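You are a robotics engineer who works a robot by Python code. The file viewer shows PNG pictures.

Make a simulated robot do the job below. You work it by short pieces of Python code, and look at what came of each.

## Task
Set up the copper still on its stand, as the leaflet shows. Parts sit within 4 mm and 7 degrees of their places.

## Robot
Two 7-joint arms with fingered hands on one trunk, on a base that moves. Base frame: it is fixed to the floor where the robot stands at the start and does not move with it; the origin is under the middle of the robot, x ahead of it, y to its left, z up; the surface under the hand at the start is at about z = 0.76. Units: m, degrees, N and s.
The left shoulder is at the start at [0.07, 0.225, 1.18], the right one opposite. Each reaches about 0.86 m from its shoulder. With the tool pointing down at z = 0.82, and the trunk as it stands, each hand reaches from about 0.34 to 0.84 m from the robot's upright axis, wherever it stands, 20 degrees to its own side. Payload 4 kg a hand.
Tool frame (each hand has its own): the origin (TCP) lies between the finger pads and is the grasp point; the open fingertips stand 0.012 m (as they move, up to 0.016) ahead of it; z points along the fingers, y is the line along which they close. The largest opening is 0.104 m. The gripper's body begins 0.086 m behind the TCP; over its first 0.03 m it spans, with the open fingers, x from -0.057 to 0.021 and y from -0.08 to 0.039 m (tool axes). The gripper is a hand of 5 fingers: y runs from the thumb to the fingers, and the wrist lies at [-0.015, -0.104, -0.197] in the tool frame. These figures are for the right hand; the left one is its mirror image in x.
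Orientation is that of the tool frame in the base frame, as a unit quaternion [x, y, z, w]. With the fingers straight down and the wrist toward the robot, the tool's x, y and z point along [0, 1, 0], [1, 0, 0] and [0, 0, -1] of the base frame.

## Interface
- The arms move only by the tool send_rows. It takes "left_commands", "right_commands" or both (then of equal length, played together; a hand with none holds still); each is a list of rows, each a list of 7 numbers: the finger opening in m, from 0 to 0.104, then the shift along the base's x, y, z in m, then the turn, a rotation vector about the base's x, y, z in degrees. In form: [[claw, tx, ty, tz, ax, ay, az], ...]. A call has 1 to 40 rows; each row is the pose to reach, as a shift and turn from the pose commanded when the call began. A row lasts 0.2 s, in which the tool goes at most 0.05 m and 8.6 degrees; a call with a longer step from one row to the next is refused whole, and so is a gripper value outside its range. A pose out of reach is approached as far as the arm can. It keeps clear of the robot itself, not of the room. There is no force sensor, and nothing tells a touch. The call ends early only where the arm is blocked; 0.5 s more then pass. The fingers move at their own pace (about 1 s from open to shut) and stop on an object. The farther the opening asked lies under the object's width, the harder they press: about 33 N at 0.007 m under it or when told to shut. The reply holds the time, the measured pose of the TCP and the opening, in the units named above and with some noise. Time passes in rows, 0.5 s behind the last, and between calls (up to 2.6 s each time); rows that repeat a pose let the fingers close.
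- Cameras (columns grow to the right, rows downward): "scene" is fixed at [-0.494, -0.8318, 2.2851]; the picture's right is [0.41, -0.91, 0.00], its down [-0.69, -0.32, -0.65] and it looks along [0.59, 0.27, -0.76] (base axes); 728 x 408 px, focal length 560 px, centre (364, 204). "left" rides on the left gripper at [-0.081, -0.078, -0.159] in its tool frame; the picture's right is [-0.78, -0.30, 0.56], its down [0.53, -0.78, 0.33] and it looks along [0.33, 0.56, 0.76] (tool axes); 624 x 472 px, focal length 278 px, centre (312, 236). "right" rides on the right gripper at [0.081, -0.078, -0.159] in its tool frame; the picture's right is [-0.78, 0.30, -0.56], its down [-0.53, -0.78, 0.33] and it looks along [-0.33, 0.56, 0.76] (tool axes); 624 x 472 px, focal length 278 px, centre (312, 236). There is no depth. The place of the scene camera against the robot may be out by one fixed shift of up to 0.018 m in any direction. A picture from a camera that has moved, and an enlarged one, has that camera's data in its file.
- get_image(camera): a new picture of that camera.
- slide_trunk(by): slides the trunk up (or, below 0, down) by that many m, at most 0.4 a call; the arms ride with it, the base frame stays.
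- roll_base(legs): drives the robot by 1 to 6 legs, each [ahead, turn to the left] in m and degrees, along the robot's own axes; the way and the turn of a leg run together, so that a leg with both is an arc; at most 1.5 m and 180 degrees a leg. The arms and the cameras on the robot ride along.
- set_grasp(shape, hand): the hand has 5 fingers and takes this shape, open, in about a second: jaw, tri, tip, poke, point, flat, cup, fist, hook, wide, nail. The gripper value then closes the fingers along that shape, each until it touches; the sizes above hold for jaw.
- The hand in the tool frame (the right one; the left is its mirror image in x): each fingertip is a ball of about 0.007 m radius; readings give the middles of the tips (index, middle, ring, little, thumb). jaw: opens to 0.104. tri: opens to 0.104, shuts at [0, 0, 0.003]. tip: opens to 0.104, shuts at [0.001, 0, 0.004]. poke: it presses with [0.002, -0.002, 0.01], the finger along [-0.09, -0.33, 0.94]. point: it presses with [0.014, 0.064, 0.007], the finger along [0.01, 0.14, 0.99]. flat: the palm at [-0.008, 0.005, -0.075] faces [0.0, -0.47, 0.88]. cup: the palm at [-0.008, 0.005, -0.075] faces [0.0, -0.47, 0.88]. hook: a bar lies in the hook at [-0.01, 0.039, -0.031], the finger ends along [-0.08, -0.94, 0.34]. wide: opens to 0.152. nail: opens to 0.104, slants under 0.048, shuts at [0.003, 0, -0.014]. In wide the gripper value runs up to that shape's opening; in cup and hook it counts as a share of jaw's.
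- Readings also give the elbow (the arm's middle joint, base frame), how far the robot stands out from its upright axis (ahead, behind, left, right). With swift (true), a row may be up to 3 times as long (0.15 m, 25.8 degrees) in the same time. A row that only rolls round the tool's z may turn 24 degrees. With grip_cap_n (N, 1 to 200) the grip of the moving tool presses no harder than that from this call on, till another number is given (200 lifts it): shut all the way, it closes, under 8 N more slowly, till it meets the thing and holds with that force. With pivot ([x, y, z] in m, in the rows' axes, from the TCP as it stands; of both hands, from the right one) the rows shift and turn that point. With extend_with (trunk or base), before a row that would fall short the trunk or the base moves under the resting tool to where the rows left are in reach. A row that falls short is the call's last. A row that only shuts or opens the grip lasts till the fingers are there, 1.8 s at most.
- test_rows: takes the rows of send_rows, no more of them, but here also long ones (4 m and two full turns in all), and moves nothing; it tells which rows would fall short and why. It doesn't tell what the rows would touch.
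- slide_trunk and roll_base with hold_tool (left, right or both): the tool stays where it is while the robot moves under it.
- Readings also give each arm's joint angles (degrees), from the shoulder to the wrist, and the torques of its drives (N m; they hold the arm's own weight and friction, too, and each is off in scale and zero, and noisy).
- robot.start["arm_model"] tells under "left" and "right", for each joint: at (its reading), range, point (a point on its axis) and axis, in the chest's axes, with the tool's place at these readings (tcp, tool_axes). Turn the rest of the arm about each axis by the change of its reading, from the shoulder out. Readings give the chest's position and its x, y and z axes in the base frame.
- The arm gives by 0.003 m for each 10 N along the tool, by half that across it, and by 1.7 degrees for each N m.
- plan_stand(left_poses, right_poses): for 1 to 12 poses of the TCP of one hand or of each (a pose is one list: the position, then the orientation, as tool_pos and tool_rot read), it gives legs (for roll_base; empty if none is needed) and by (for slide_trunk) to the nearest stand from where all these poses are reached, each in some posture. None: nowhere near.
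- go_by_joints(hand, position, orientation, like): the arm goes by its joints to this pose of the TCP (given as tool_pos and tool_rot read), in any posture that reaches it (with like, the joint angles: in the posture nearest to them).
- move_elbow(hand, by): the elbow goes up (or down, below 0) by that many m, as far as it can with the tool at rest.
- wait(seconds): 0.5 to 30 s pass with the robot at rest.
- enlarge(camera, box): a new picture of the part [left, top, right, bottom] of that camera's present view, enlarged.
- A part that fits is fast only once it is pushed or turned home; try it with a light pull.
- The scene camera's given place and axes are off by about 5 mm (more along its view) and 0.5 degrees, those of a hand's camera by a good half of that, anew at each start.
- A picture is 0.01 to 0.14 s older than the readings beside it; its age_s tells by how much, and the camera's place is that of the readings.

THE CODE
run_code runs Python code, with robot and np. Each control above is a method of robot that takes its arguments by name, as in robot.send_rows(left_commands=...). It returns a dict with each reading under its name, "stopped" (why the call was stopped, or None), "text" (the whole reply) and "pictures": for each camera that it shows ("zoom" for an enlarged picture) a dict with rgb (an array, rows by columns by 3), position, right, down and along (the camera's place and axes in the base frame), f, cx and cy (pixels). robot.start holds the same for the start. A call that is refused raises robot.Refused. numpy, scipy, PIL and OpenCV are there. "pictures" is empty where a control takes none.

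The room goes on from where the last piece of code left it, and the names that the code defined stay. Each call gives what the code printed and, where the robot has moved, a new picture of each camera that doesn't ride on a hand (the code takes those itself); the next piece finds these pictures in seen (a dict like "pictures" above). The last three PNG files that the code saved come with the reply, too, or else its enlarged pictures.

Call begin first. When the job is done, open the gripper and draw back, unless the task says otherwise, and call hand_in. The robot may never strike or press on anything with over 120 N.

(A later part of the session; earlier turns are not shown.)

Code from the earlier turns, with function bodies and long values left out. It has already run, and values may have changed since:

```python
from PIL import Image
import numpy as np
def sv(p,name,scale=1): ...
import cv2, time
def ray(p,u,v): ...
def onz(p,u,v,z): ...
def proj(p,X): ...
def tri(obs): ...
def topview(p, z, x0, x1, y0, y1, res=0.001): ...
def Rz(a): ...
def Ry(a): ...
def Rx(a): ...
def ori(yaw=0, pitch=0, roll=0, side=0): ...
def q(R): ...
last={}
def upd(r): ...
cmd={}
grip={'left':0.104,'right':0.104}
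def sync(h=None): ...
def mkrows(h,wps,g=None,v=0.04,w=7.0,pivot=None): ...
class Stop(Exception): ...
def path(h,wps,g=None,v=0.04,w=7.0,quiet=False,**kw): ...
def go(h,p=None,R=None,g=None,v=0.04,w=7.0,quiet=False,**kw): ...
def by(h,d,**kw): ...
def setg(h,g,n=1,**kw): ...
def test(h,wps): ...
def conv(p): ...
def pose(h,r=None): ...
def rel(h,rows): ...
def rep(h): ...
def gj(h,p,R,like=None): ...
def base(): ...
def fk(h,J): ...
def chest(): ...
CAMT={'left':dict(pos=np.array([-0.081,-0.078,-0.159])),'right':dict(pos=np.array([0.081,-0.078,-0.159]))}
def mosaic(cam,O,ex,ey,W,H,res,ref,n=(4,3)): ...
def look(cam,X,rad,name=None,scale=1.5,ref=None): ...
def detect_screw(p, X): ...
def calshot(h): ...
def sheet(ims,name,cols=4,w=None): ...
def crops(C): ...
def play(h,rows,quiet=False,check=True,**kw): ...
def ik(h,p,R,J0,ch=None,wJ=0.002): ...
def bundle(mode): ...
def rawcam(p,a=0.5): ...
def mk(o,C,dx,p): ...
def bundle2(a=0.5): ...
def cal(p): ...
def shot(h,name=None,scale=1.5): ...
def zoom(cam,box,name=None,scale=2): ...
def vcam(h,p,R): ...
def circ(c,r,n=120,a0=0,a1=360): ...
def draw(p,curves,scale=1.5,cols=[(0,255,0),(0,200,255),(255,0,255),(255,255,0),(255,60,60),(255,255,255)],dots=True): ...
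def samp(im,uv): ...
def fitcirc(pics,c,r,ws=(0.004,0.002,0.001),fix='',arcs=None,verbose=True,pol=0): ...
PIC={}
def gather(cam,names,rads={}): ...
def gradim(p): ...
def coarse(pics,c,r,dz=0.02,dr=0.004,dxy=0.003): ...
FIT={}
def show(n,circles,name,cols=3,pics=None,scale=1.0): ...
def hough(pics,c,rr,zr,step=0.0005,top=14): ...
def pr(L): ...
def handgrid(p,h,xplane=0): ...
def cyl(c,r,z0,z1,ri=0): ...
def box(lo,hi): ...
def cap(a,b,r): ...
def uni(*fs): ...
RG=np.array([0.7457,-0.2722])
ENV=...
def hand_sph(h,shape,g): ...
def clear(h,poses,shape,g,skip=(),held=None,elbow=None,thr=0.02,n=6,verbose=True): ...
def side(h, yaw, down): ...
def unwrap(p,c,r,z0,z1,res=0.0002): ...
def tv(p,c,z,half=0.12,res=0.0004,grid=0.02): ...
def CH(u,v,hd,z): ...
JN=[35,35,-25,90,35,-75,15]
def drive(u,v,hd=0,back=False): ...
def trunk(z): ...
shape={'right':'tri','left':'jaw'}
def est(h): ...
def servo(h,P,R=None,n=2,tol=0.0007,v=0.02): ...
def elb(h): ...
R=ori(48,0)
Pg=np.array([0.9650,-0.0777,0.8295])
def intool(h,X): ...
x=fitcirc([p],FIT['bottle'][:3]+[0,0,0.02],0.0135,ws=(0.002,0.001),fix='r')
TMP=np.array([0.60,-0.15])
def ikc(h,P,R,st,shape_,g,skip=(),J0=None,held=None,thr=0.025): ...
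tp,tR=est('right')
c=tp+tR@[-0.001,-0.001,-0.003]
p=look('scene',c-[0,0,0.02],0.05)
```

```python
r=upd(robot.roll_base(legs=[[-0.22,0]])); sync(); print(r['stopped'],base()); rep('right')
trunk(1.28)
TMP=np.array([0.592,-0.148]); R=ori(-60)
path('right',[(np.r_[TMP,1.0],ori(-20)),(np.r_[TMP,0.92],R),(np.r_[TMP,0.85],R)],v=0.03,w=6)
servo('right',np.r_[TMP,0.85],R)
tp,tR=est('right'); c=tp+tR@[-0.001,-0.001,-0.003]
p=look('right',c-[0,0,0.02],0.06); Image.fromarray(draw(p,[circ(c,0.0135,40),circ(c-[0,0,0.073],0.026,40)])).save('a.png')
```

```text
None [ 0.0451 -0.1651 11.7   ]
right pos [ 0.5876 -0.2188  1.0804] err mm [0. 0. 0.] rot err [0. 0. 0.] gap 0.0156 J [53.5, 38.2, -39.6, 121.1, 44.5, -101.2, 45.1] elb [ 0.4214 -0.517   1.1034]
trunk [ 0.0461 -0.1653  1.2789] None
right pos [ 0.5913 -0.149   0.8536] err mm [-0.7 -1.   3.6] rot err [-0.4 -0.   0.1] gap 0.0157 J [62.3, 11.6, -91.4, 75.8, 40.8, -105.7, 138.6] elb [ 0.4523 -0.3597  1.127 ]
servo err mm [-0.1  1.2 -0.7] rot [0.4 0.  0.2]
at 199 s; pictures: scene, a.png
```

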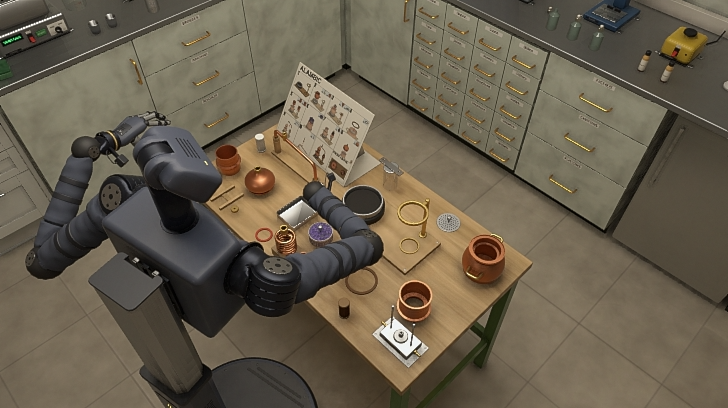

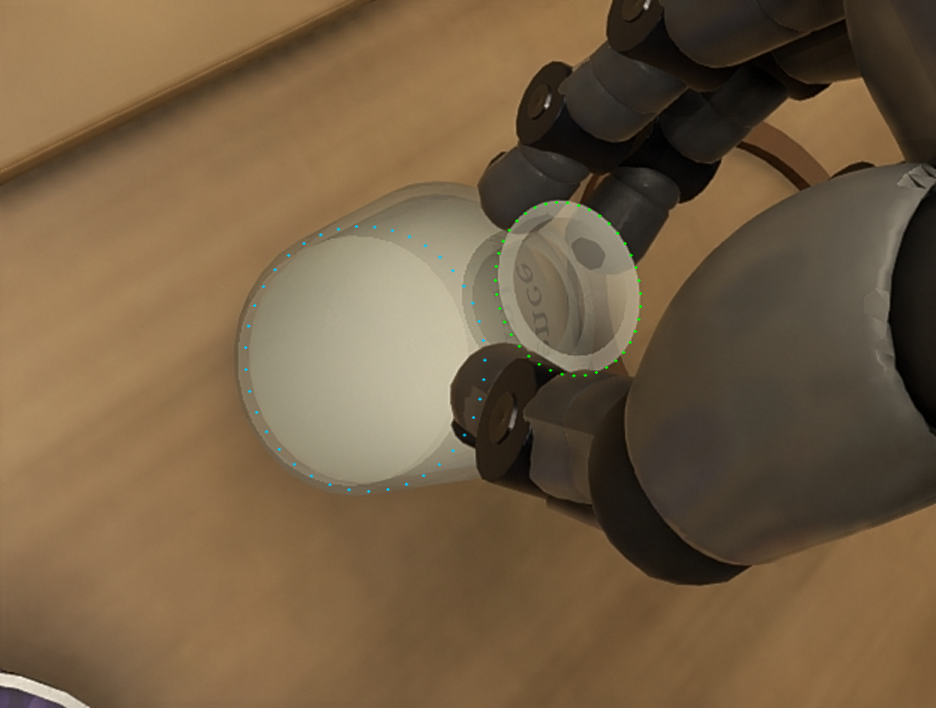

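```python
by('right',[0,0,-0.014],v=0.005,quiet=True); by('right',[0,0,-0.0055],v=0.002)
print(est('right')[0], last['right_joint torques'])
setg('right',0.05)
by('right',[0,0,0.06],v=0.015)
upd(robot.wait(seconds=0.5)); p1=look('right',np.r_[TMP,0.80],0.06)
c,rr=coarse([p1],np.r_[TMP,0.833],0.0135,0.0,0.0,0.005); x=fitcirc([p1],c,0.0135,ws=(0.001,0.0007),fix='zr')
path('right',[(np.r_[TMP,0.98],ori(-50)),(np.r_[TMP+[0,-0.05],1.0],ori(20))],v=0.03)
upd(robot.wait(seconds=0.5)); p2=look('right',np.r_[TMP,0.80],0.06)
x=fitcirc([p1,p2],x[:3],0.0135,ws=(0.001,0.0007),fix='r'); FIT['bottle']=x
sheet([draw(p,[circ(x[:3],x[3],40),circ([x[0],x[1],0.76],0.026,40)],1) for p in (p1,p2)],'a.png',2)
sheet([unwrap(pp,x,0.0262,0.76,0.80) for pp in (p1,p2)],'b.png',1)
```

```text
right pos [ 0.5914 -0.1468  0.8312] err mm [-0.7  0.7  3.5] rot err [-0.3 -0.3 -0.1] gap 0.0161 J [60.3, 10.3, -92.0, 72.5, 38.9, -103.0, 138.7] elb [ 0.4469 -0.3465  1.117 ]
[ 0.5912 -0.1464  0.8311] [11.5, -1.14, 4.7, 0.61, -0.19, -0.28, -0.07]
right pos [ 0.5905 -0.1454  0.8291] err mm [-1.7  2.1  1.4] rot err [-0.3 -0.  -0.1] gap 0.0493 J [60.2, 10.3, -92.0, 72.4, 38.8, -102.9, 138.7] elb [ 0.4456 -0.3511  1.1158]
right pos [ 0.5916 -0.1474  0.8895] err mm [-0.5  0.2  1.8] rot err [-0.3 -0.3 -0.1] gap 0.0493 J [64.8, 13.0, -89.4, 80.6, 42.4, -109.9, 138.8] elb [ 0.4612 -0.3645  1.14  ]
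circle [ 0.5902 -0.1455  0.833 ] r 0.0135 med|e| 0.08 inl 1.00
right pos [ 0.5912 -0.1984  1.0008] err mm [-0.8 -0.4  0.8] rot err [ 0.2 -0.2  0. ] gap 0.0494 J [91.3, 46.5, -107.6, 117.1, 45.2, -61.8, 78.0] elb [ 0.4438 -0.543   1.2821]
circle [ 0.5903 -0.1452  0.8336] r 0.0135 med|e| 0.08 inl 0.94
at 209 s; pictures: scene, a.png, b.png
```

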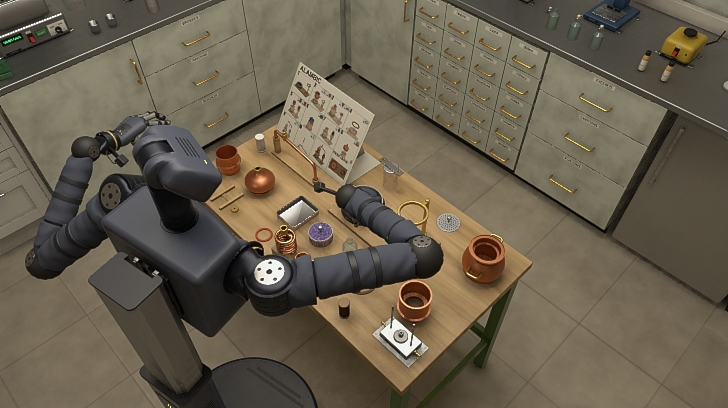

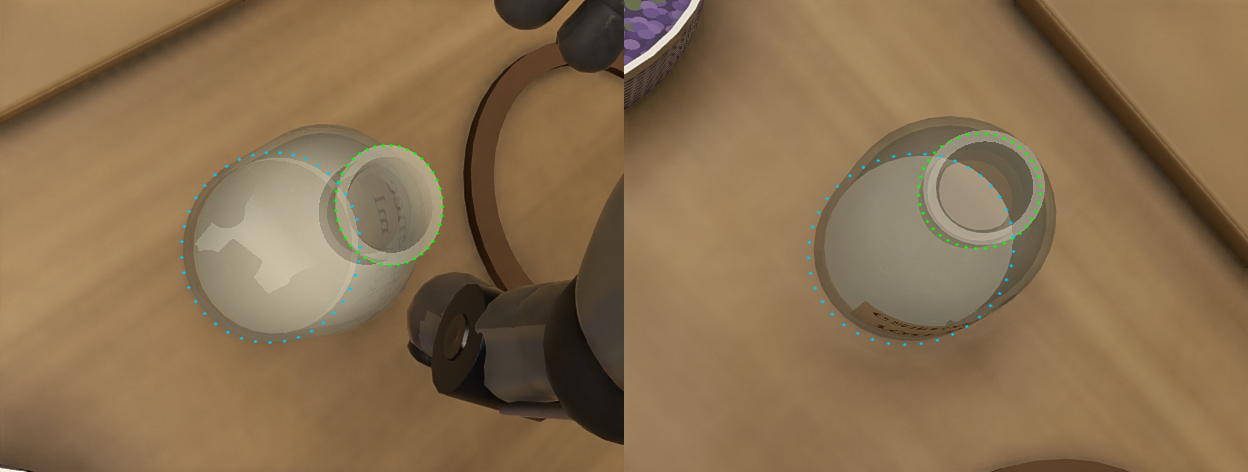

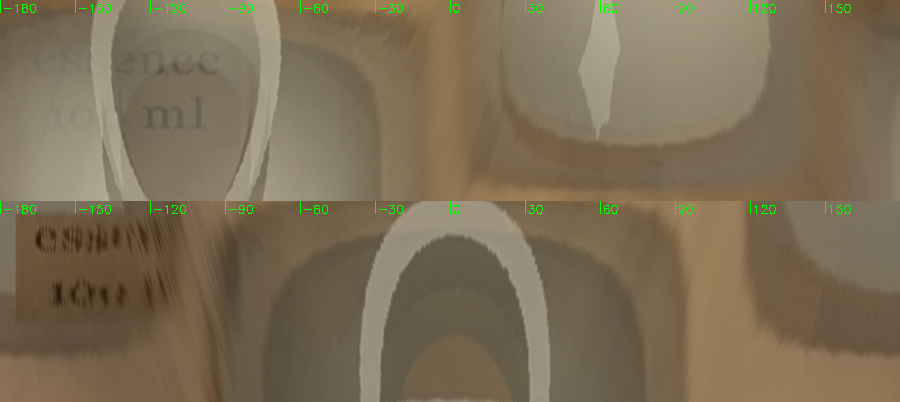

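```python
BT=FIT['bottle'][:2].copy()
ENV['bottle']=uni(cyl(BT,0.026,0.76,0.80),cyl(BT,0.019,0.76,0.812),cyl(BT,0.0135,0.76,0.833))
go('right',[0.56,-0.22,1.08],v=0.03); setg('right',0.078,quiet=True)
R=side('right',68,42); hd=Rz(68)@[1,0,0]
Pg=np.r_[BT,0.788]-0.003*hd
P1=Pg-0.06*R[:,2]; P2=np.r_[P1[:2],1.07]
J,ep,er=ik('right',P2,R,[0,20,10,110,10,-60,40]); print(J,ep)
gj('right',P2,R,like=J)
clear('right',[(P2,R),(P1,R),(Pg,R)],'tri',0.078)
go('right',P1+[0,0,0.05],v=0.03)
clear('right',[(P1,R),(Pg,R)],'tri',0.078,elbow=elb('right')-[0,0,0.05],thr=0.04)
go('right',P1,v=0.02); servo('right',P1,R)
p=look('right',np.r_[BT,0.80],0.07); x=fitcirc([p],FIT['bottle'][:3],0.0135,ws=(0.002,0.001),fix='zr')
Image.fromarray(draw(p,[circ(x[:3],x[3],40),circ([x[0],x[1],0.76],0.026,40)])).save('a.png'); look('scene',Pg,0.15,'b.png');
```

```text
right pos [ 0.5604 -0.2204  1.0783] err mm [ 0.4 -0.4 -1.7] rot err [ 0.1 -0.2  0. ] gap 0.0494 J [101.2, 53.1, -103.7, 126.9, 56.7, -68.9, 74.2] elb [ 0.4191 -0.5746  1.3174]
[  7.8774  -1.6431  -4.0432 134.8853   4.8251 -85.4279  56.8611] 0.004853333300203126
right pos [ 0.5729 -0.19    1.0701] err mm [ 0.5 -0.6  0.1] rot err [ 0.2 -0.1  0. ] gap 0.079 J [39.4, 54.0, -54.0, 135.1, 15.4, -71.8, 122.2] elb [ 0.3507 -0.592   1.1304]
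clear: bottle 13mm @1.00 [-25   3 -37], table 12mm @1.00 [-9 46  4], board 16mm @1.00 [-9 48 -2], gask 15mm @1.00 [-40  12 -46]
right pos [ 0.5722 -0.1873  0.8764] err mm [-0.2  2.  -1.7] rot err [-0.1 -0.2  0.3] gap 0.079 J [20.0, 46.2, -60.5, 112.5, -14.6, -49.2, 132.9] elb [ 0.2979 -0.5757  1.0552]
clear: bottle 13mm @1.00 [-25   3 -37], table 12mm @1.00 [-9 46  4], board 16mm @1.00 [-9 48 -2], gask 15mm @1.00 [-40  12 -46], cart 32mm @1.00 [1000 1000 1000]
right pos [ 0.5739 -0.188   0.8281] err mm [ 1.4  1.4 -0. ] rot err [-0.1 -0.2  0.3] gap 0.079 J [16.1, 42.4, -59.4, 103.8, -21.4, -42.8, 136.1] elb [ 0.2859 -0.5619  1.0382]
servo err mm [-0.2  0.2 -1. ] rot [ 0.4  0.2 -0.3]
circle [ 0.592  -0.1439  0.8336] r 0.0135 med|e| 0.07 inl 1.00
at 219 s; pictures: scene, a.png, b.png
```

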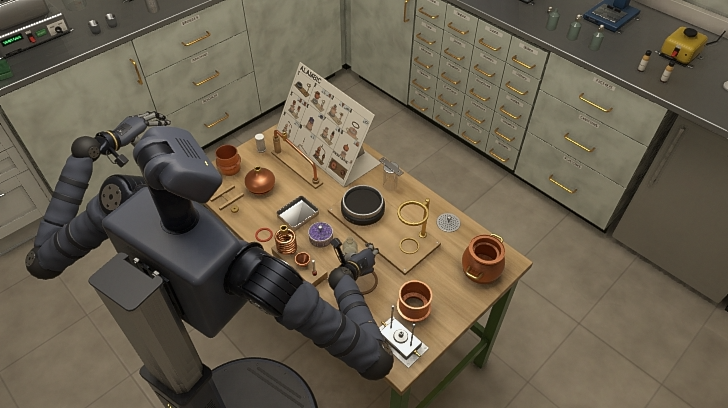

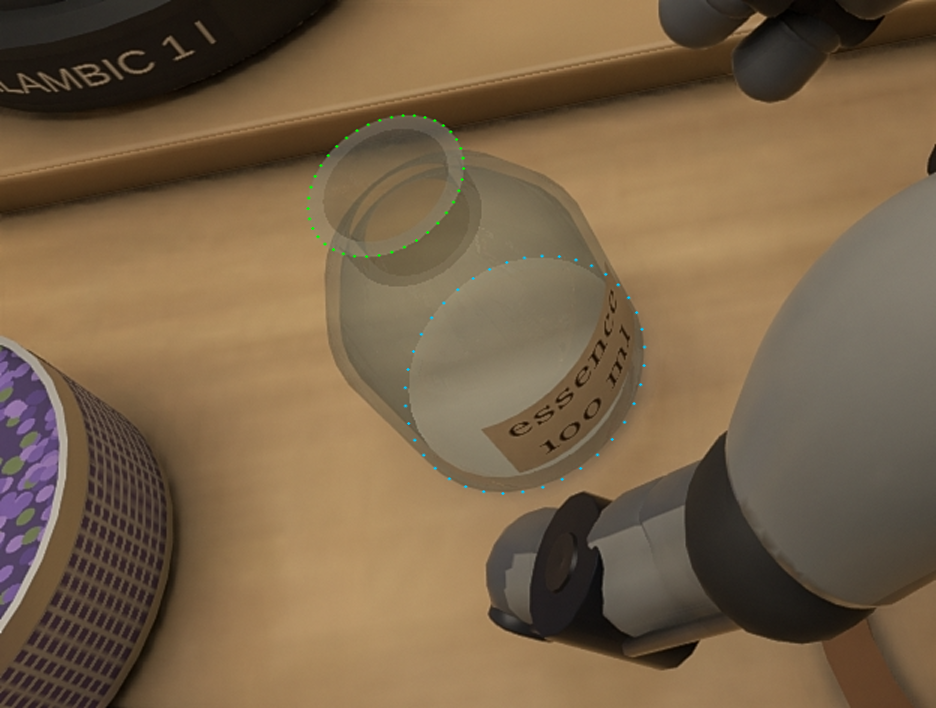

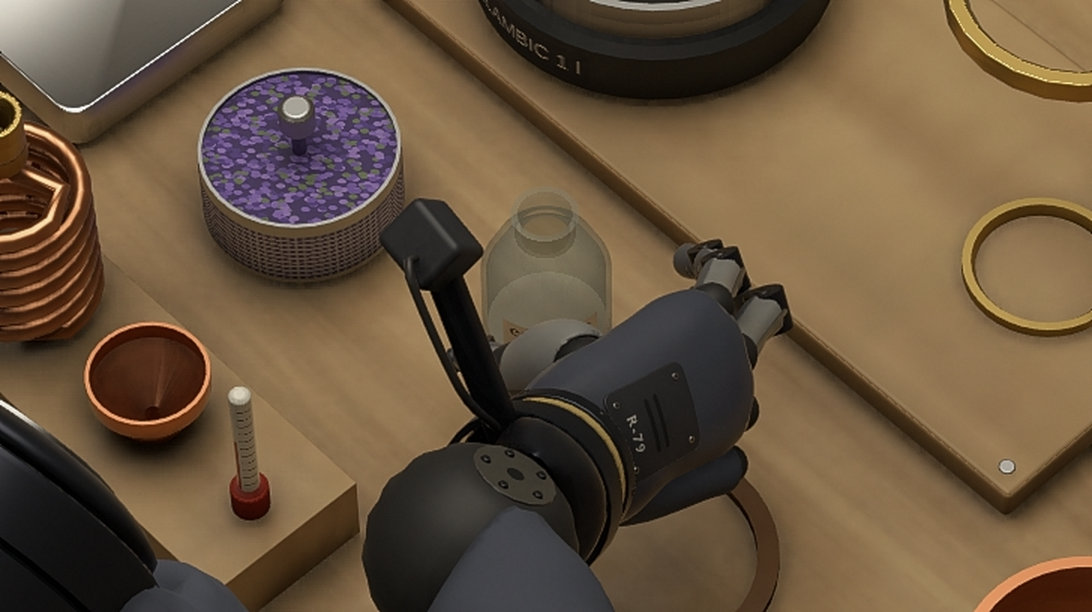

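```python
BT=np.array([0.5912,-0.1447]); Pg=np.r_[BT,0.788]-0.003*hd
by('right',Pg-P1,v=0.012,quiet=True); servo('right',Pg,R,n=1)
setg('right',0.062,quiet=True); setg('right',0.0,grip_cap_n=12); print(last['right_fingertips'])
def held_fit(h,c_tool,r,rad=0.06,off=(0,0,0),ws=(0.003,0.0015,0.0008),fix='r'):
    p=look(h,pose(h)[0]+pose(h)[1]@c_tool+np.array(off),rad); o,C=rawcam(p['raw']); tR=C@CAMT[h]['R'].T; tp=o-tR@CAMT[h]['p']
    x=fitcirc([p],tp+tR@c_tool,r,ws=ws,fix=fix); ct=tR.T@(x[:3]-tp); print('in tool',ct); return p,x,ct
tp,tR=est('right'); ct0=tR.T@(np.r_[BT,0.833]-tp); print(ct0)
p,x,ct=held_fit('right',ct0,0.0135,off=(0,0,-0.03),fix='zr'); ia=draw(p,[circ(x[:3],x[3],40),circ(x[:3]-[0,0,0.073],0.026,40)],1)
by('right',[0,0,0.035],v=0.007); upd(robot.wait(seconds=0.5))
p,x,ct=held_fit('right',ct,0.0135,off=(0,0,-0.03),fix='zr'); ib=draw(p,[circ(x[:3],x[3],40),circ(x[:3]-[0,0,0.073],0.026,40)],1)
sheet([ia,ib],'a.png',2)
```

```text
servo err mm [-0.   0.5 -1.2] rot [-0.  -0.2  0.1]
right pos [ 0.5901 -0.1464  0.7868] err mm [-1.   2.5 -0.9] rot err [-0.   0.1 -0.2] gap 0.0435 J [18.2, 32.5, -60.5, 91.1, -25.7, -39.7, 137.2] elb [ 0.2895 -0.5092  1.0076]
[[0.0085, 0.0281, 0.004], [-0.0078, 0.0295, 0.0052], [-0.0252, -0.0067, -0.0606], [-0.035, -0.0075, -0.0664], [-0.0002, -0.0309, 0.0027]]
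[ 0.036   0.0003 -0.0289]
circle [ 0.5913 -0.1438  0.833 ] r 0.0135 med|e| 0.12 inl 0.97
in tool [ 0.0366  0.     -0.0283]
right pos [ 0.5923 -0.1482  0.8223] err mm [ 1.2  0.8 -0.4] rot err [-0.   0.1 -0.2] gap 0.0426 J [20.6, 35.6, -61.6, 97.9, -20.3, -44.2, 134.3] elb [ 0.3003 -0.525   1.0227]
circle [ 0.5924 -0.1445  0.8683] r 0.0135 med|e| 0.04 inl 0.98
in tool [ 0.0366 -0.0004 -0.0283]
at 227 s; pictures: scene, a.png
```

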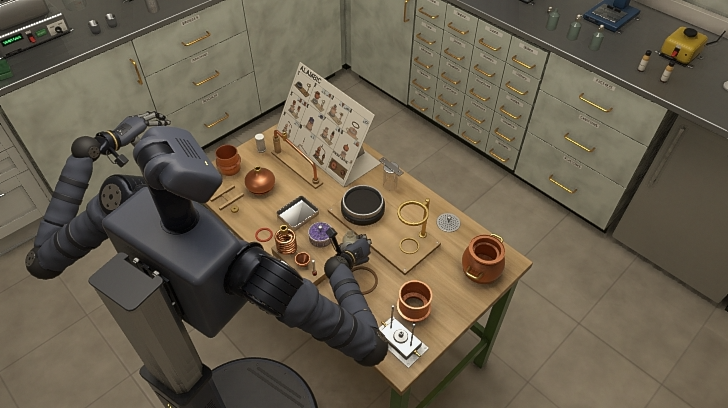

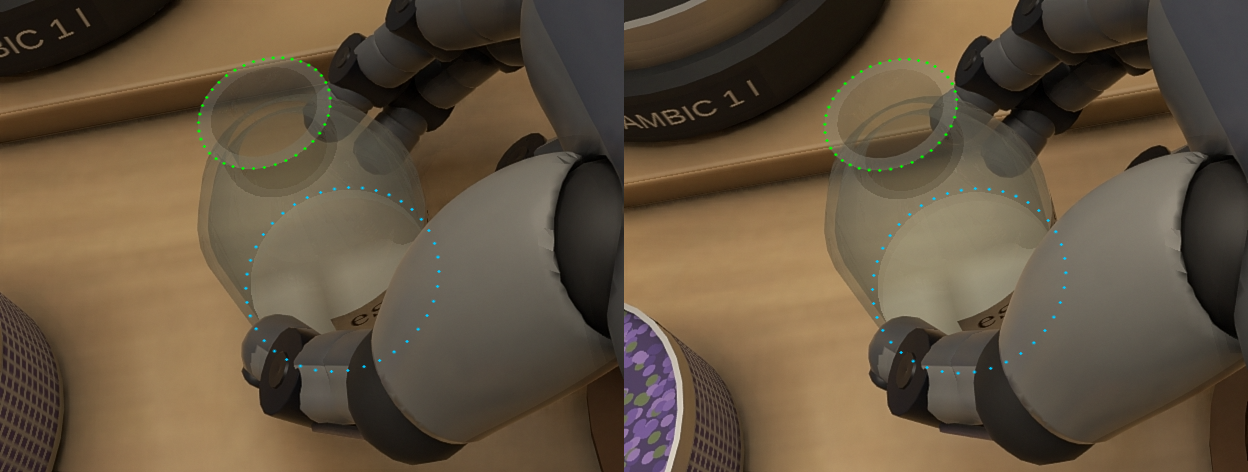

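```python
ENV.pop('bottle',None)
CTB=np.array([0.0366,-0.0004,-0.0283]); R2=side('right',17,42)
Pp=np.r_[RG,0.8485]-R2@CTB; print(Pp)
up=R2.T@[0,0,1.]; heldB=np.array([np.r_[CTB-up*d,r] for d,r in [(0.008,0.014),(0.03,0.024),(0.047,0.026)]])
W=[(np.array([0.62,-0.2,0.84]),side('right',45,42)),(np.array([0.66,-0.285,0.83]),R2),(Pp+[0,0,0.016],R2)]
clear('right',[cmd['right']]+W,'tri',0.045,held=heldB,elbow=[0.36,-0.5,1.03],thr=0.03)
t=robot.test_rows(right_commands=rel('right',mkrows('right',W+[(Pp,R2)],v=0.03,w=6))); print(t['text'])
```

```text
[ 0.7425 -0.2736  0.8024]
clear: board 16mm @1.00 [2 0 3], botring 15mm @0.91 [2 0 3]
every row is in reach
right fingertips at the last pose, as now bent (base frame): [[0.598, -0.552, 0.806], [0.587, -0.551, 0.793], [0.528, -0.514, 0.827], [0.515, -0.513, 0.823], [0.597, -0.493, 0.8]]
at 227 s; pictures: scene
```

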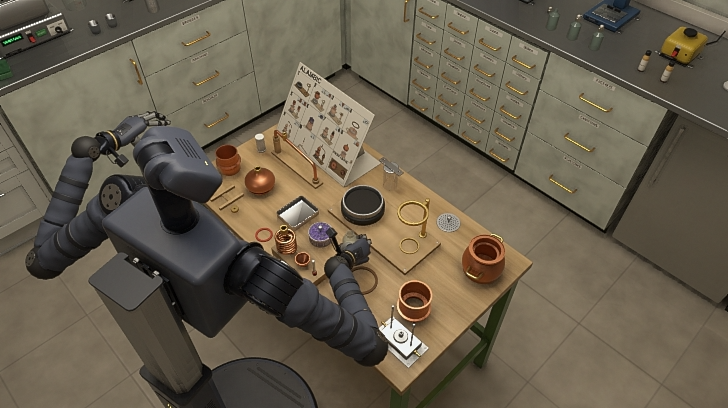

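```python
path('right',W[:2],v=0.025,w=6); path('right',W[2:],v=0.015)
servo('right',Pp+[0,0,0.010],R2)
p,x,ct=held_fit('right',CTB,0.0135,off=(0,0,-0.04),fix='zr',rad=0.065)
xr=fitcirc([p],np.r_[RG,0.7796],0.033,ws=(0.0015,0.0008),fix='zr')
Image.fromarray(draw(p,[circ(x[:3],x[3],40),circ(x[:3]-[0,0,0.073],0.026,40),circ(xr[:3],xr[3],60)])).save('a.png')
ps=look('scene',np.r_[RG,0.81],0.06); Image.fromarray(draw(ps,[circ(x[:3],x[3],20),circ(x[:3]-[0,0,0.073],0.026,30),circ(np.r_[RG,0.7796],0.033,40)],2)).save('b.png')
```

```text
right pos [ 0.6595 -0.285   0.8292] err mm [-0.5 -0.  -0.8] rot err [-0.1  0.  -0.3] gap 0.0426 J [17.6, 25.1, -46.7, 90.6, -28.1, -81.3, 151.1] elb [ 0.2889 -0.4736  0.9944]
right pos [ 0.7415 -0.2716  0.8178] err mm [-1.   2.  -0.6] rot err [-0.1  0.  -0.1] gap 0.0426 J [28.4, 17.9, -46.1, 69.5, -26.5, -71.0, 150.8] elb [ 0.3364 -0.4234  1.0083]
servo err mm [ 0.6 -1.2  1.3] rot [ 0.1 -0.2  0.2]
circle [ 0.7462 -0.2734  0.8598] r 0.0135 med|e| 0.05 inl 0.98
in tool [ 0.0366 -0.0004 -0.0283]
circle [ 0.7469 -0.2722  0.7796] r 0.0330 med|e| 0.18 inl 0.97
at 233 s; pictures: scene, a.png, b.png
```

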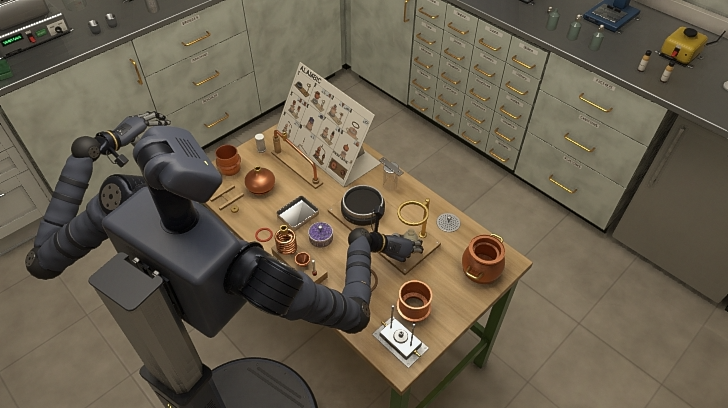

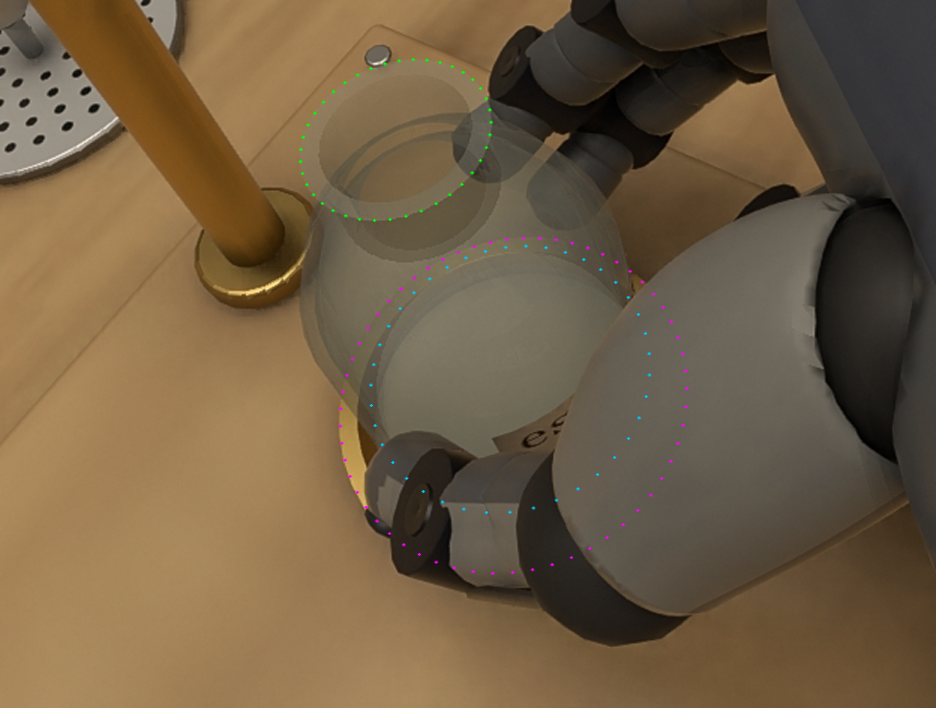

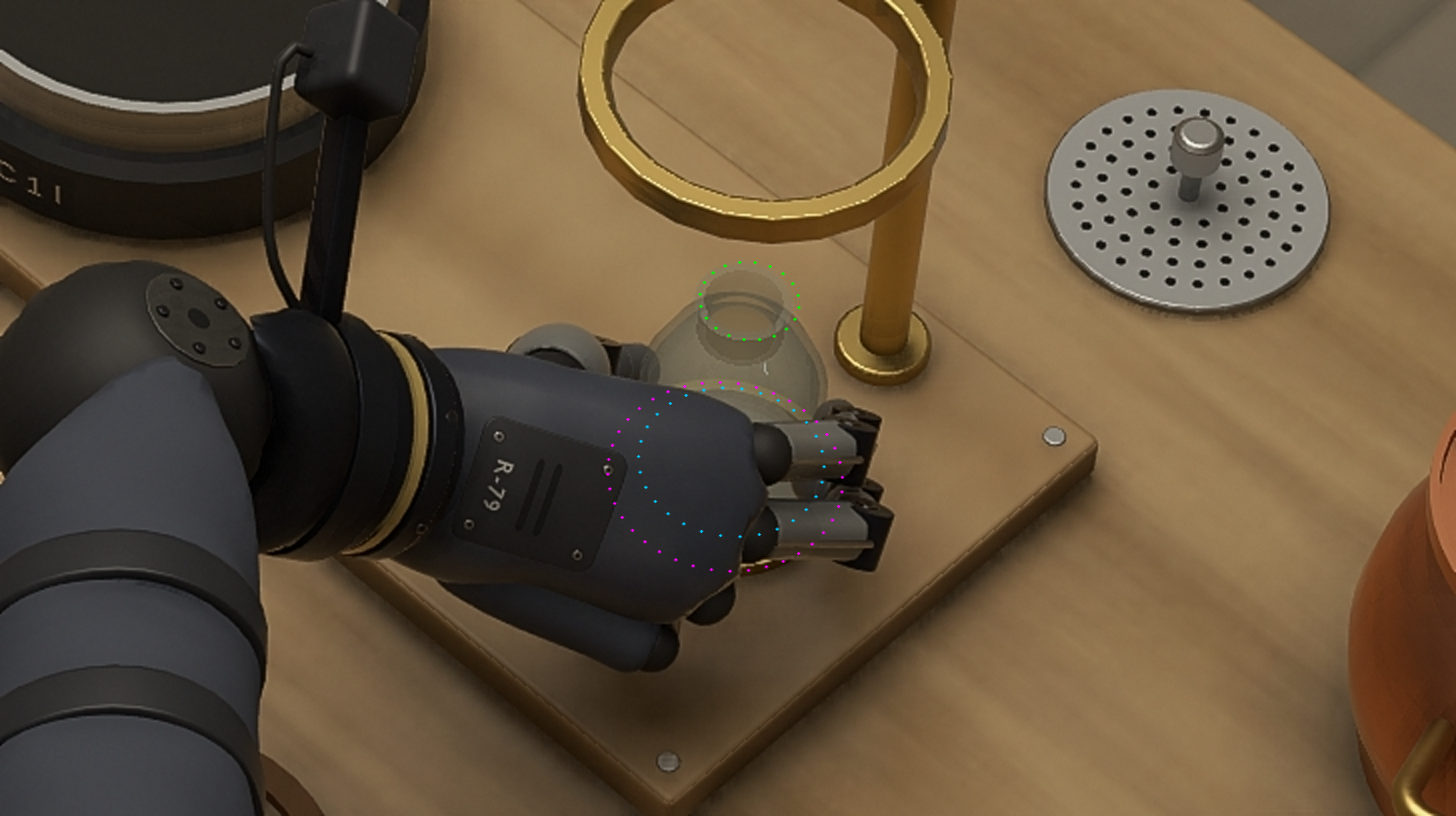

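```python
by('right',[0.0012,0.0013,0],quiet=True); by('right',[0,0,-0.0112],v=0.002); upd(robot.wait(seconds=0.5)); print(est('right')[0],Pp)
p,x,ct=held_fit('right',CTB,0.0135,off=(0,0,-0.04),fix='zr',rad=0.065)
setg('right',0.075)
p=look('right',np.r_[RG,0.81],0.065); x=fitcirc([p],np.r_[RG,0.8485],0.0135,ws=(0.002,0.001),fix='zr')
ia=draw(p,[circ(x[:3],x[3],40),circ(x[:3]-[0,0,0.073],0.026,40),circ(np.r_[RG,0.7796],0.033,60)],1)
by('right',-0.075*R2[:,2],v=0.015); by('right',[-0.06,-0.02,0.04],v=0.03); upd(robot.wait(seconds=0.5))
p=look('right',np.r_[RG,0.81],0.065); ps=look('scene',np.r_[RG,0.81],0.06)
x=fitcirc([p,ps],np.r_[RG,0.8485],0.0135,ws=(0.002,0.001),fix='r'); FIT['bottle']=x
sheet([ia]+[draw(pp,[circ(x[:3],x[3],20),circ(x[:3]-[0,0,0.073],0.026,40),circ(np.r_[RG,0.7796],0.033,40)],1) for pp in (p,ps)],'a.png',2)
```

```text
right pos [ 0.7447 -0.2731  0.8038] err mm [-0.4  0.4  1.9] rot err [-0.1 -0.1  0. ] gap 0.0425 J [28.6, 16.9, -46.2, 65.7, -27.8, -67.9, 152.7] elb [ 0.338  -0.4193  1.0042]
[ 0.7434 -0.2728  0.8035] [ 0.7425 -0.2736  0.8024]
circle [ 0.7467 -0.2713  0.8497] r 0.0135 med|e| 0.11 inl 1.00
in tool [ 0.0368 -0.0005 -0.028 ]
right pos [ 0.7443 -0.2725  0.8017] err mm [-0.7  0.9 -0.2] rot err [-0.2 -0.  -0.1] gap 0.0763 J [28.6, 16.8, -46.2, 65.3, -27.8, -67.8, 152.8] elb [ 0.3396 -0.415   1.0059]
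circle [ 0.7458 -0.2723  0.8485] r 0.0135 med|e| 0.40 inl 0.64
right pos [ 0.6928 -0.2902  0.8507] err mm [ 1.1 -0.4 -1.4] rot err [-0.2  0.3 -0.1] gap 0.0763 J [21.4, 25.0, -44.8, 88.6, -25.1, -79.6, 147.8] elb [ 0.3086 -0.4694  1.0006]
right pos [ 0.6319 -0.3099  0.8944] err mm [ 0.2 -0.2  2.3] rot err [-0.2  0.3 -0.1] gap 0.0763 J [14.1, 31.8, -43.1, 107.6, -24.7, -89.0, 145.3] elb [ 0.2794 -0.5109  1.007 ]
circle [ 0.747  -0.2718  0.8481] r 0.0135 med|e| 0.35 inl 0.75
at 240 s; pictures: scene, a.png
```

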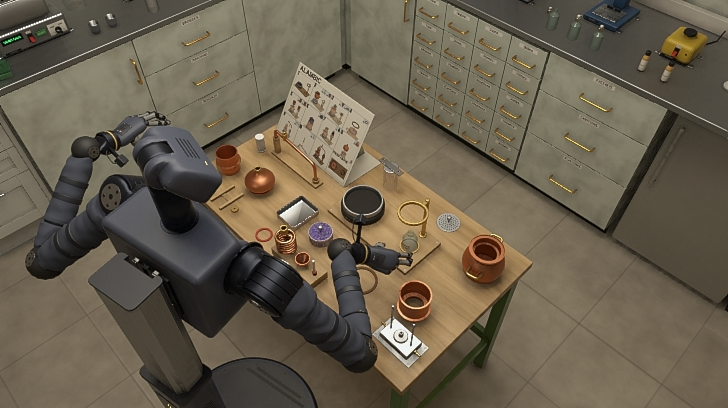

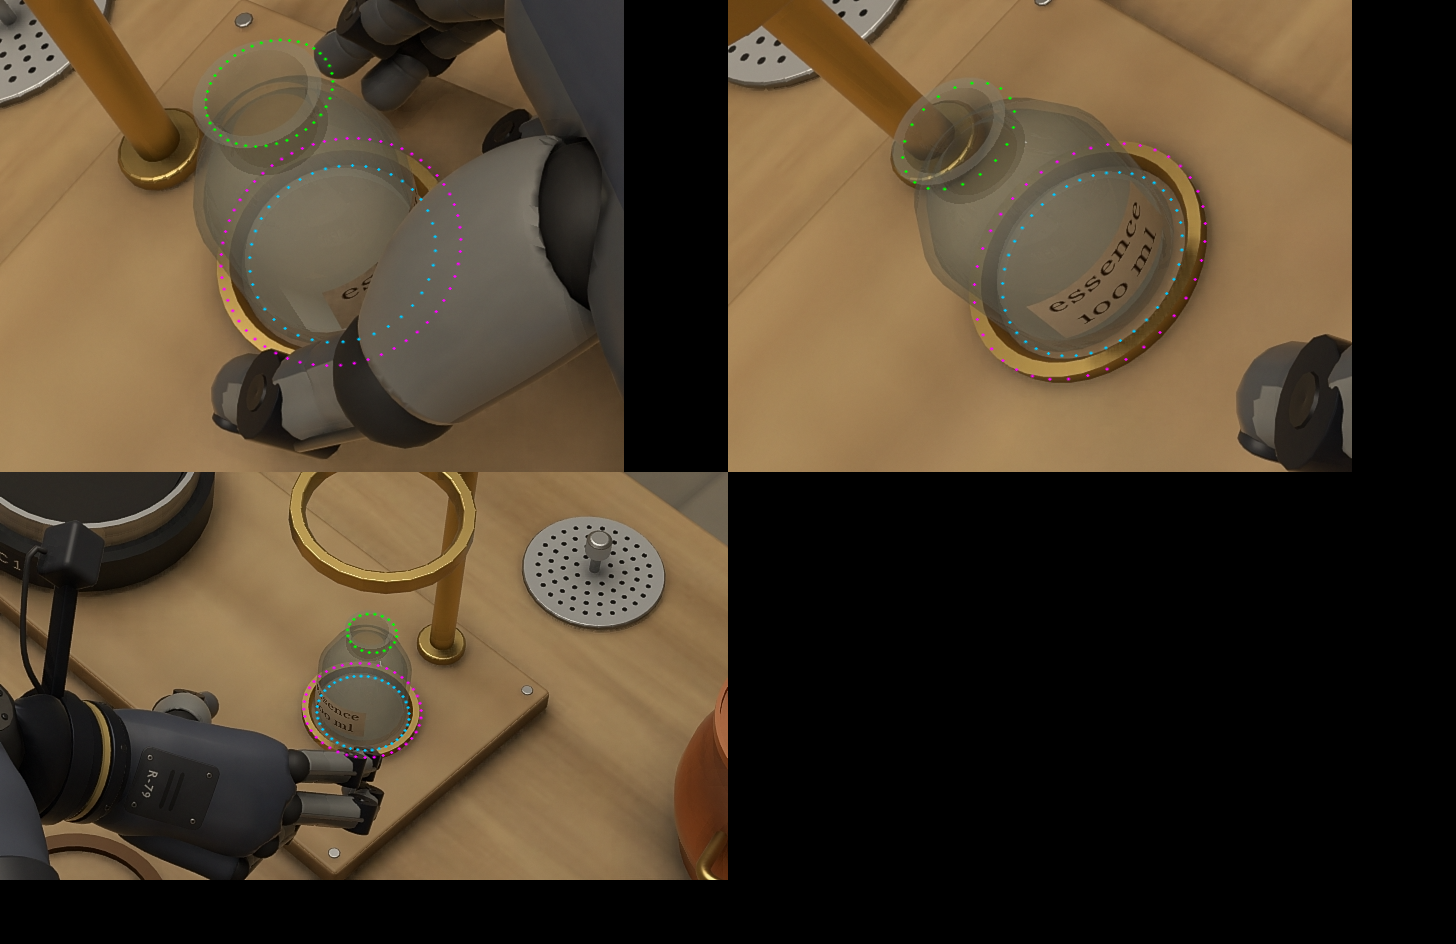

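```python
ENV['bottle']=uni(cyl(RG,0.027,0.77,0.816),cyl(RG,0.02,0.77,0.828),cyl(RG,0.0145,0.77,0.849))
def sideview(p,c,r1,z0,z1,res=0.00025,grid=0.01):
    d=np.array(c[:2])-p['position'][:2]; d/=np.linalg.norm(d); e=np.array([d[1],-d[0],0])
    rs=np.arange(-r1,r1,res); zs=np.arange(z1,z0,-res)
    P=np.array([c[0],c[1],0])+rs[None,:,None]*e+zs[:,None,None]*np.array([0,0,1.])
    im=samp(np.asarray(p['rgb']).astype(np.uint8),proj(p,P)).copy()
    for z in np.arange(np.ceil(z0/grid)*grid,z1,grid):
        y=int(round((z1-z)/res)); cv2.putText(im,'%d'%round(z*1000),(0,y+4),0,0.4,(0,255,0))
        for r_ in np.arange(-np.floor(r1/grid)*grid,r1,grid): cv2.circle(im,(int(round((r_+r1)/res)),y),1,(0,255,0) if abs(r_)>1e-6 else (255,0,0),-1)
    print('elev',np.degrees(np.arctan2(p['position'][2]-(z0+z1)/2,np.linalg.norm(np.array(c[:2])-p['position'][:2]))))
    return im
R=side('right',15,5)
W=[(np.array([0.62,-0.33,0.93]),side('right',17,20)),(np.array([0.62,-0.36,0.925]),R)]
clear('right',[cmd['right']]+W,'tri',0.076,elbow=[0.25,-0.5,1.0])
path('right',W,v=0.025,w=6); upd(robot.wait(seconds=0.5))
shot('right','a.png')
p=look('right',np.r_[FIT['pot'][:2],0.82],0.09); Image.fromarray(sideview(p,FIT['pot'],0.1,0.75,0.89,0.00016)).save('b.png'); PIC['pot'].append(p)
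Image.fromarray(sideview(PIC['pot'][2],FIT['pot'],0.1,0.75,0.89,0.0002)).save('c.png')
```

```text
clear: free
right pos [ 0.6183 -0.3576  0.9244] err mm [-1.7  2.4 -0.6] rot err [-0.3  0.4  0.2] gap 0.0764 J [-14.1, -5.8, 3.2, 102.9, -89.1, -29.7, 172.5] elb [ 0.0933 -0.3526  0.9568]
elev 24.437863837716016
elev 36.50605833032071
at 242 s; pictures: scene, a.png, b.png, c.png
```

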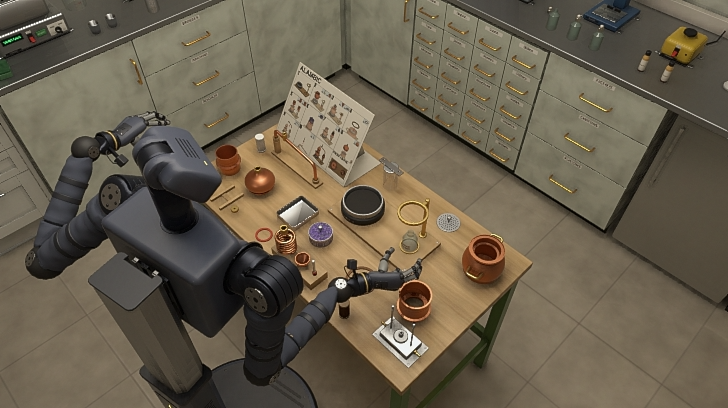

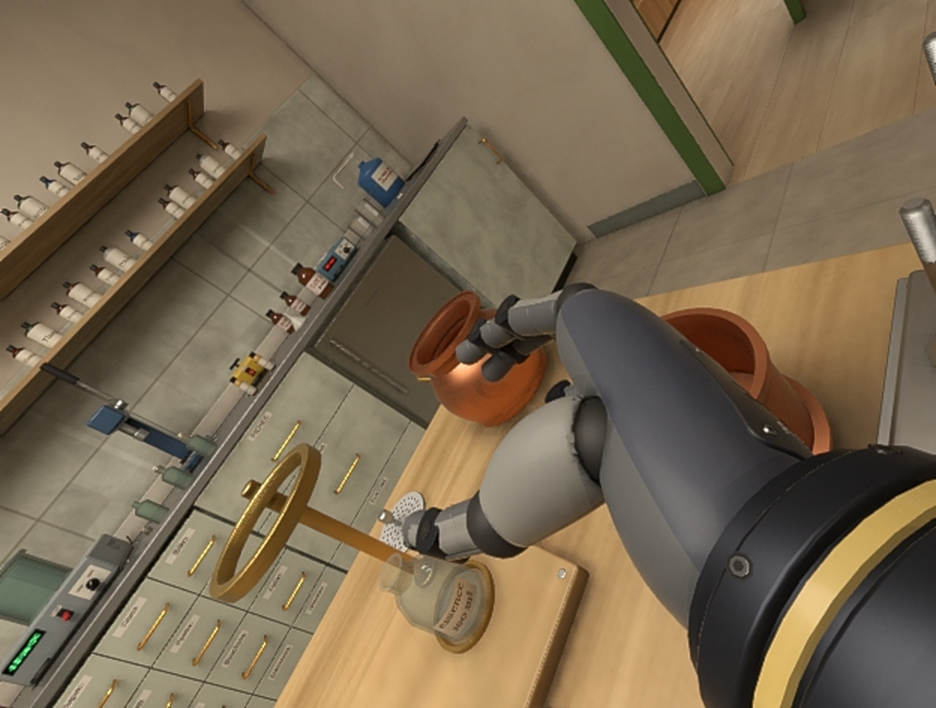

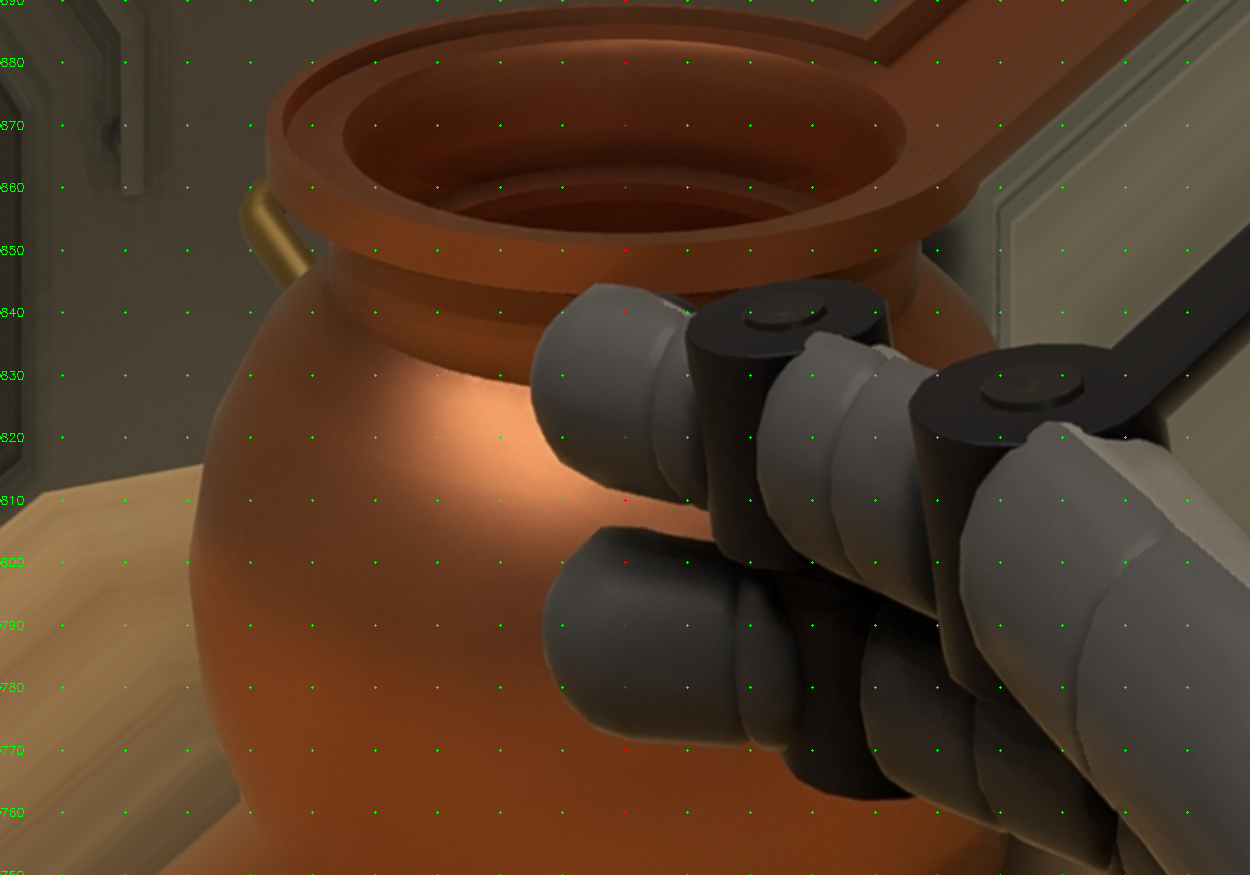

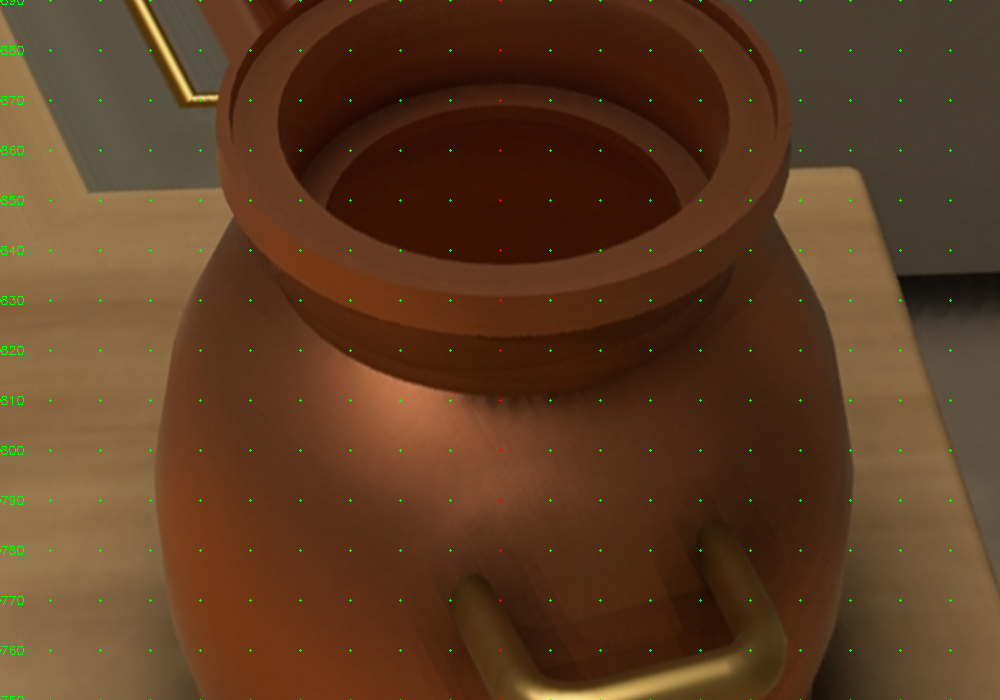

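```python
path('right',[([0.6,-0.35,0.98],side('right',22,25)),([0.56,-0.35,1.08],side('right',40,50)),([0.55,-0.38,1.1],ori(0,5))],v=0.03,w=7)
r=upd(robot.roll_base(legs=[[0.17,0],[0,-10]])); sync(); print(r['stopped'],base()); rep('right'); rep('left')
upd(robot.set_grasp(shape='wide',hand='right')); grip['right']=0.152; shape['right']='wide'
setg('right',0.14); print(last['right_fingertips'])
PT=FIT['pot'][:2].copy(); R=ori(-25)
go('right',np.r_[PT,0.99],R,v=0.03); upd(robot.wait(seconds=0.5))
p=look('right',np.r_[PT,0.85],0.11); x=fitcirc([p],FIT['pot'][:3],FIT['pot'][3],ws=(0.002,0.001),fix='zr')
Image.fromarray(draw(p,[circ(x[:3],x[3],60)])).save('a.png')
```

```text
right hand would fall short: row 9 (row 9: joint 4 at its end (1 is at the shoulder); short by 0.009 m and 2.0 degrees; another posture of the arm reaches the last pose; with extend_with the robot looks for a place from which the rows are in reach)
right fingertips at the last pose, as now bent (base frame): [[0.418, -0.561, 1.1], [0.412, -0.577, 1.1], [0.354, -0.572, 1.155], [0.348, -0.582, 1.161], [0.332, -0.536, 1.093]]
Traceback (most recent call last):
  File "code47", line 2, in <module>
    path('right',[([0.6,-0.35,0.98],side('right',22,25)),([0.56,-0.35,1.08],side('right',40,50)),([0.55,-0.38,1.1],ori(0,5))],v=0.03,w=7)
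    ~~~~^^^^^^^^^^^^^^^^^^^^^^^^^^^^^^^^^^^^^^^^^^^^^^^^^^^^^^^^^^^^^^^^^^^^^^^^^^^^^^^^^^^^^^^^^^^^^^^^^^^^^^^^^^^^^^^^^^^^^^^^^^^^^^^^^
  File "code6", line 35, in path
    def path(h,wps,g=None,v=0.04,w=7.0,quiet=False,**kw): return play(h,mkrows(h,wps,g,v,w),quiet,**kw)
                                                                 ~~~~^^^^^^^^^^^^^^^^^^^^^^^^^^^^^^^^^^
  File "code13", line 11, in play
    print(t['text']); raise Stop('unreachable')
                      ^^^^^^^^^^^^^^^^^^^^^^^^^
Stop: unreachable
at 242 s; pictures: scene
```

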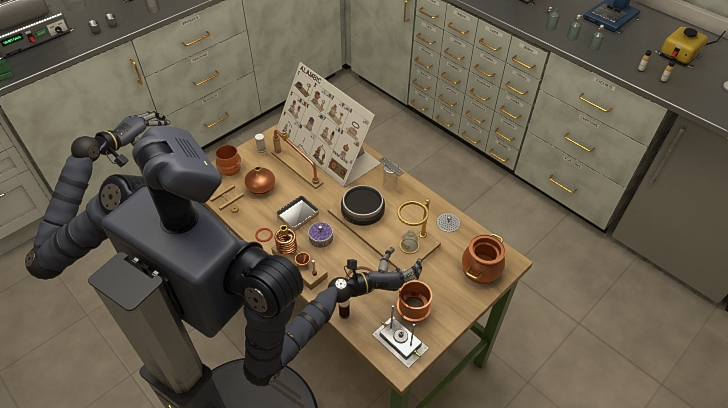

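```python
W=[(np.array([0.62,-0.37,0.99]),side('right',25,25)),(np.array([0.66,-0.39,1.06]),side('right',50,50)),(np.array([0.66,-0.42,1.08]),ori(0,5))]
clear('right',[cmd['right']]+W,'tri',0.076,thr=0.04)
path('right',W,v=0.03,w=7)
r=upd(robot.roll_base(legs=[[0.17,0],[0,-10]])); sync(); print(r['stopped'],base()); rep('right'); rep('left')
upd(robot.set_grasp(shape='wide',hand='right')); grip['right']=0.152; shape['right']='wide'
setg('right',0.14); print(last['right_fingertips'])
PT=FIT['pot'][:2].copy(); R=ori(-25)
go('right',np.r_[PT,0.99],R,v=0.03); upd(robot.wait(seconds=0.5))
p=look('right',np.r_[PT,0.85],0.11); x=fitcirc([p],FIT['pot'][:3],FIT['pot'][3],ws=(0.002,0.001),fix='zr')
Image.fromarray(draw(p,[circ(x[:3],x[3],60)])).save('a.png')
```

```text
clear: col 29mm @0.00 [-46  24 -78], filt 21mm @0.00 [-35   0 -98]
right pos [ 0.6588 -0.4206  1.0795] err mm [-1.2 -0.6 -0.5] rot err [-0.3  0.1 -0.2] gap 0.0764 J [32.9, 59.7, -20.0, 113.8, 43.1, -83.5, 41.0] elb [ 0.3235 -0.6243  1.145 ]
None [ 0.2189 -0.1302  1.8   ]
right pos [ 0.7723 -0.4867  1.0804] err mm [0. 0. 0.] rot err [0. 0. 0.] gap 0.0764 J [33.0, 59.7, -20.0, 113.8, 43.1, -83.6, 41.1] elb [ 0.4108 -0.63    1.1459]
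left pos [0.5332 0.3468 1.1443] err mm [0. 0. 0.] rot err [0. 0. 0.] gap 0.1037 J [-44.8, 31.3, 72.9, 137.7, 83.6, -52.6, -12.7] elb [0.0833 0.2789 1.0858]
right pos [ 0.7743 -0.4874  1.0809] err mm [ 2.  -0.7  0.5] rot err [0. 0. 0.] gap 0.1397 J [33.0, 59.7, -20.0, 113.8, 43.1, -83.6, 41.1] elb [ 0.4108 -0.63    1.1459]
[[0.0069, 0.0766, -0.0086], [-0.0109, 0.0767, -0.0086], [-0.0269, 0.0769, -0.0122], [-0.0439, 0.0726, -0.0315], [-0.0009, -0.0773, -0.0095]]
right pos [ 0.8571 -0.4931  0.9888] err mm [ 0.  -1.  -1.2] rot err [ 0.   0.  -0.1] gap 0.139 J [41.2, 42.9, -29.8, 88.3, 27.1, -81.8, 45.9] elb [ 0.476  -0.5621  1.1048]
circle [ 0.8566 -0.4906  0.8707] r 0.0559 med|e| 0.24 inl 0.83
at 254 s; pictures: scene, a.png
```

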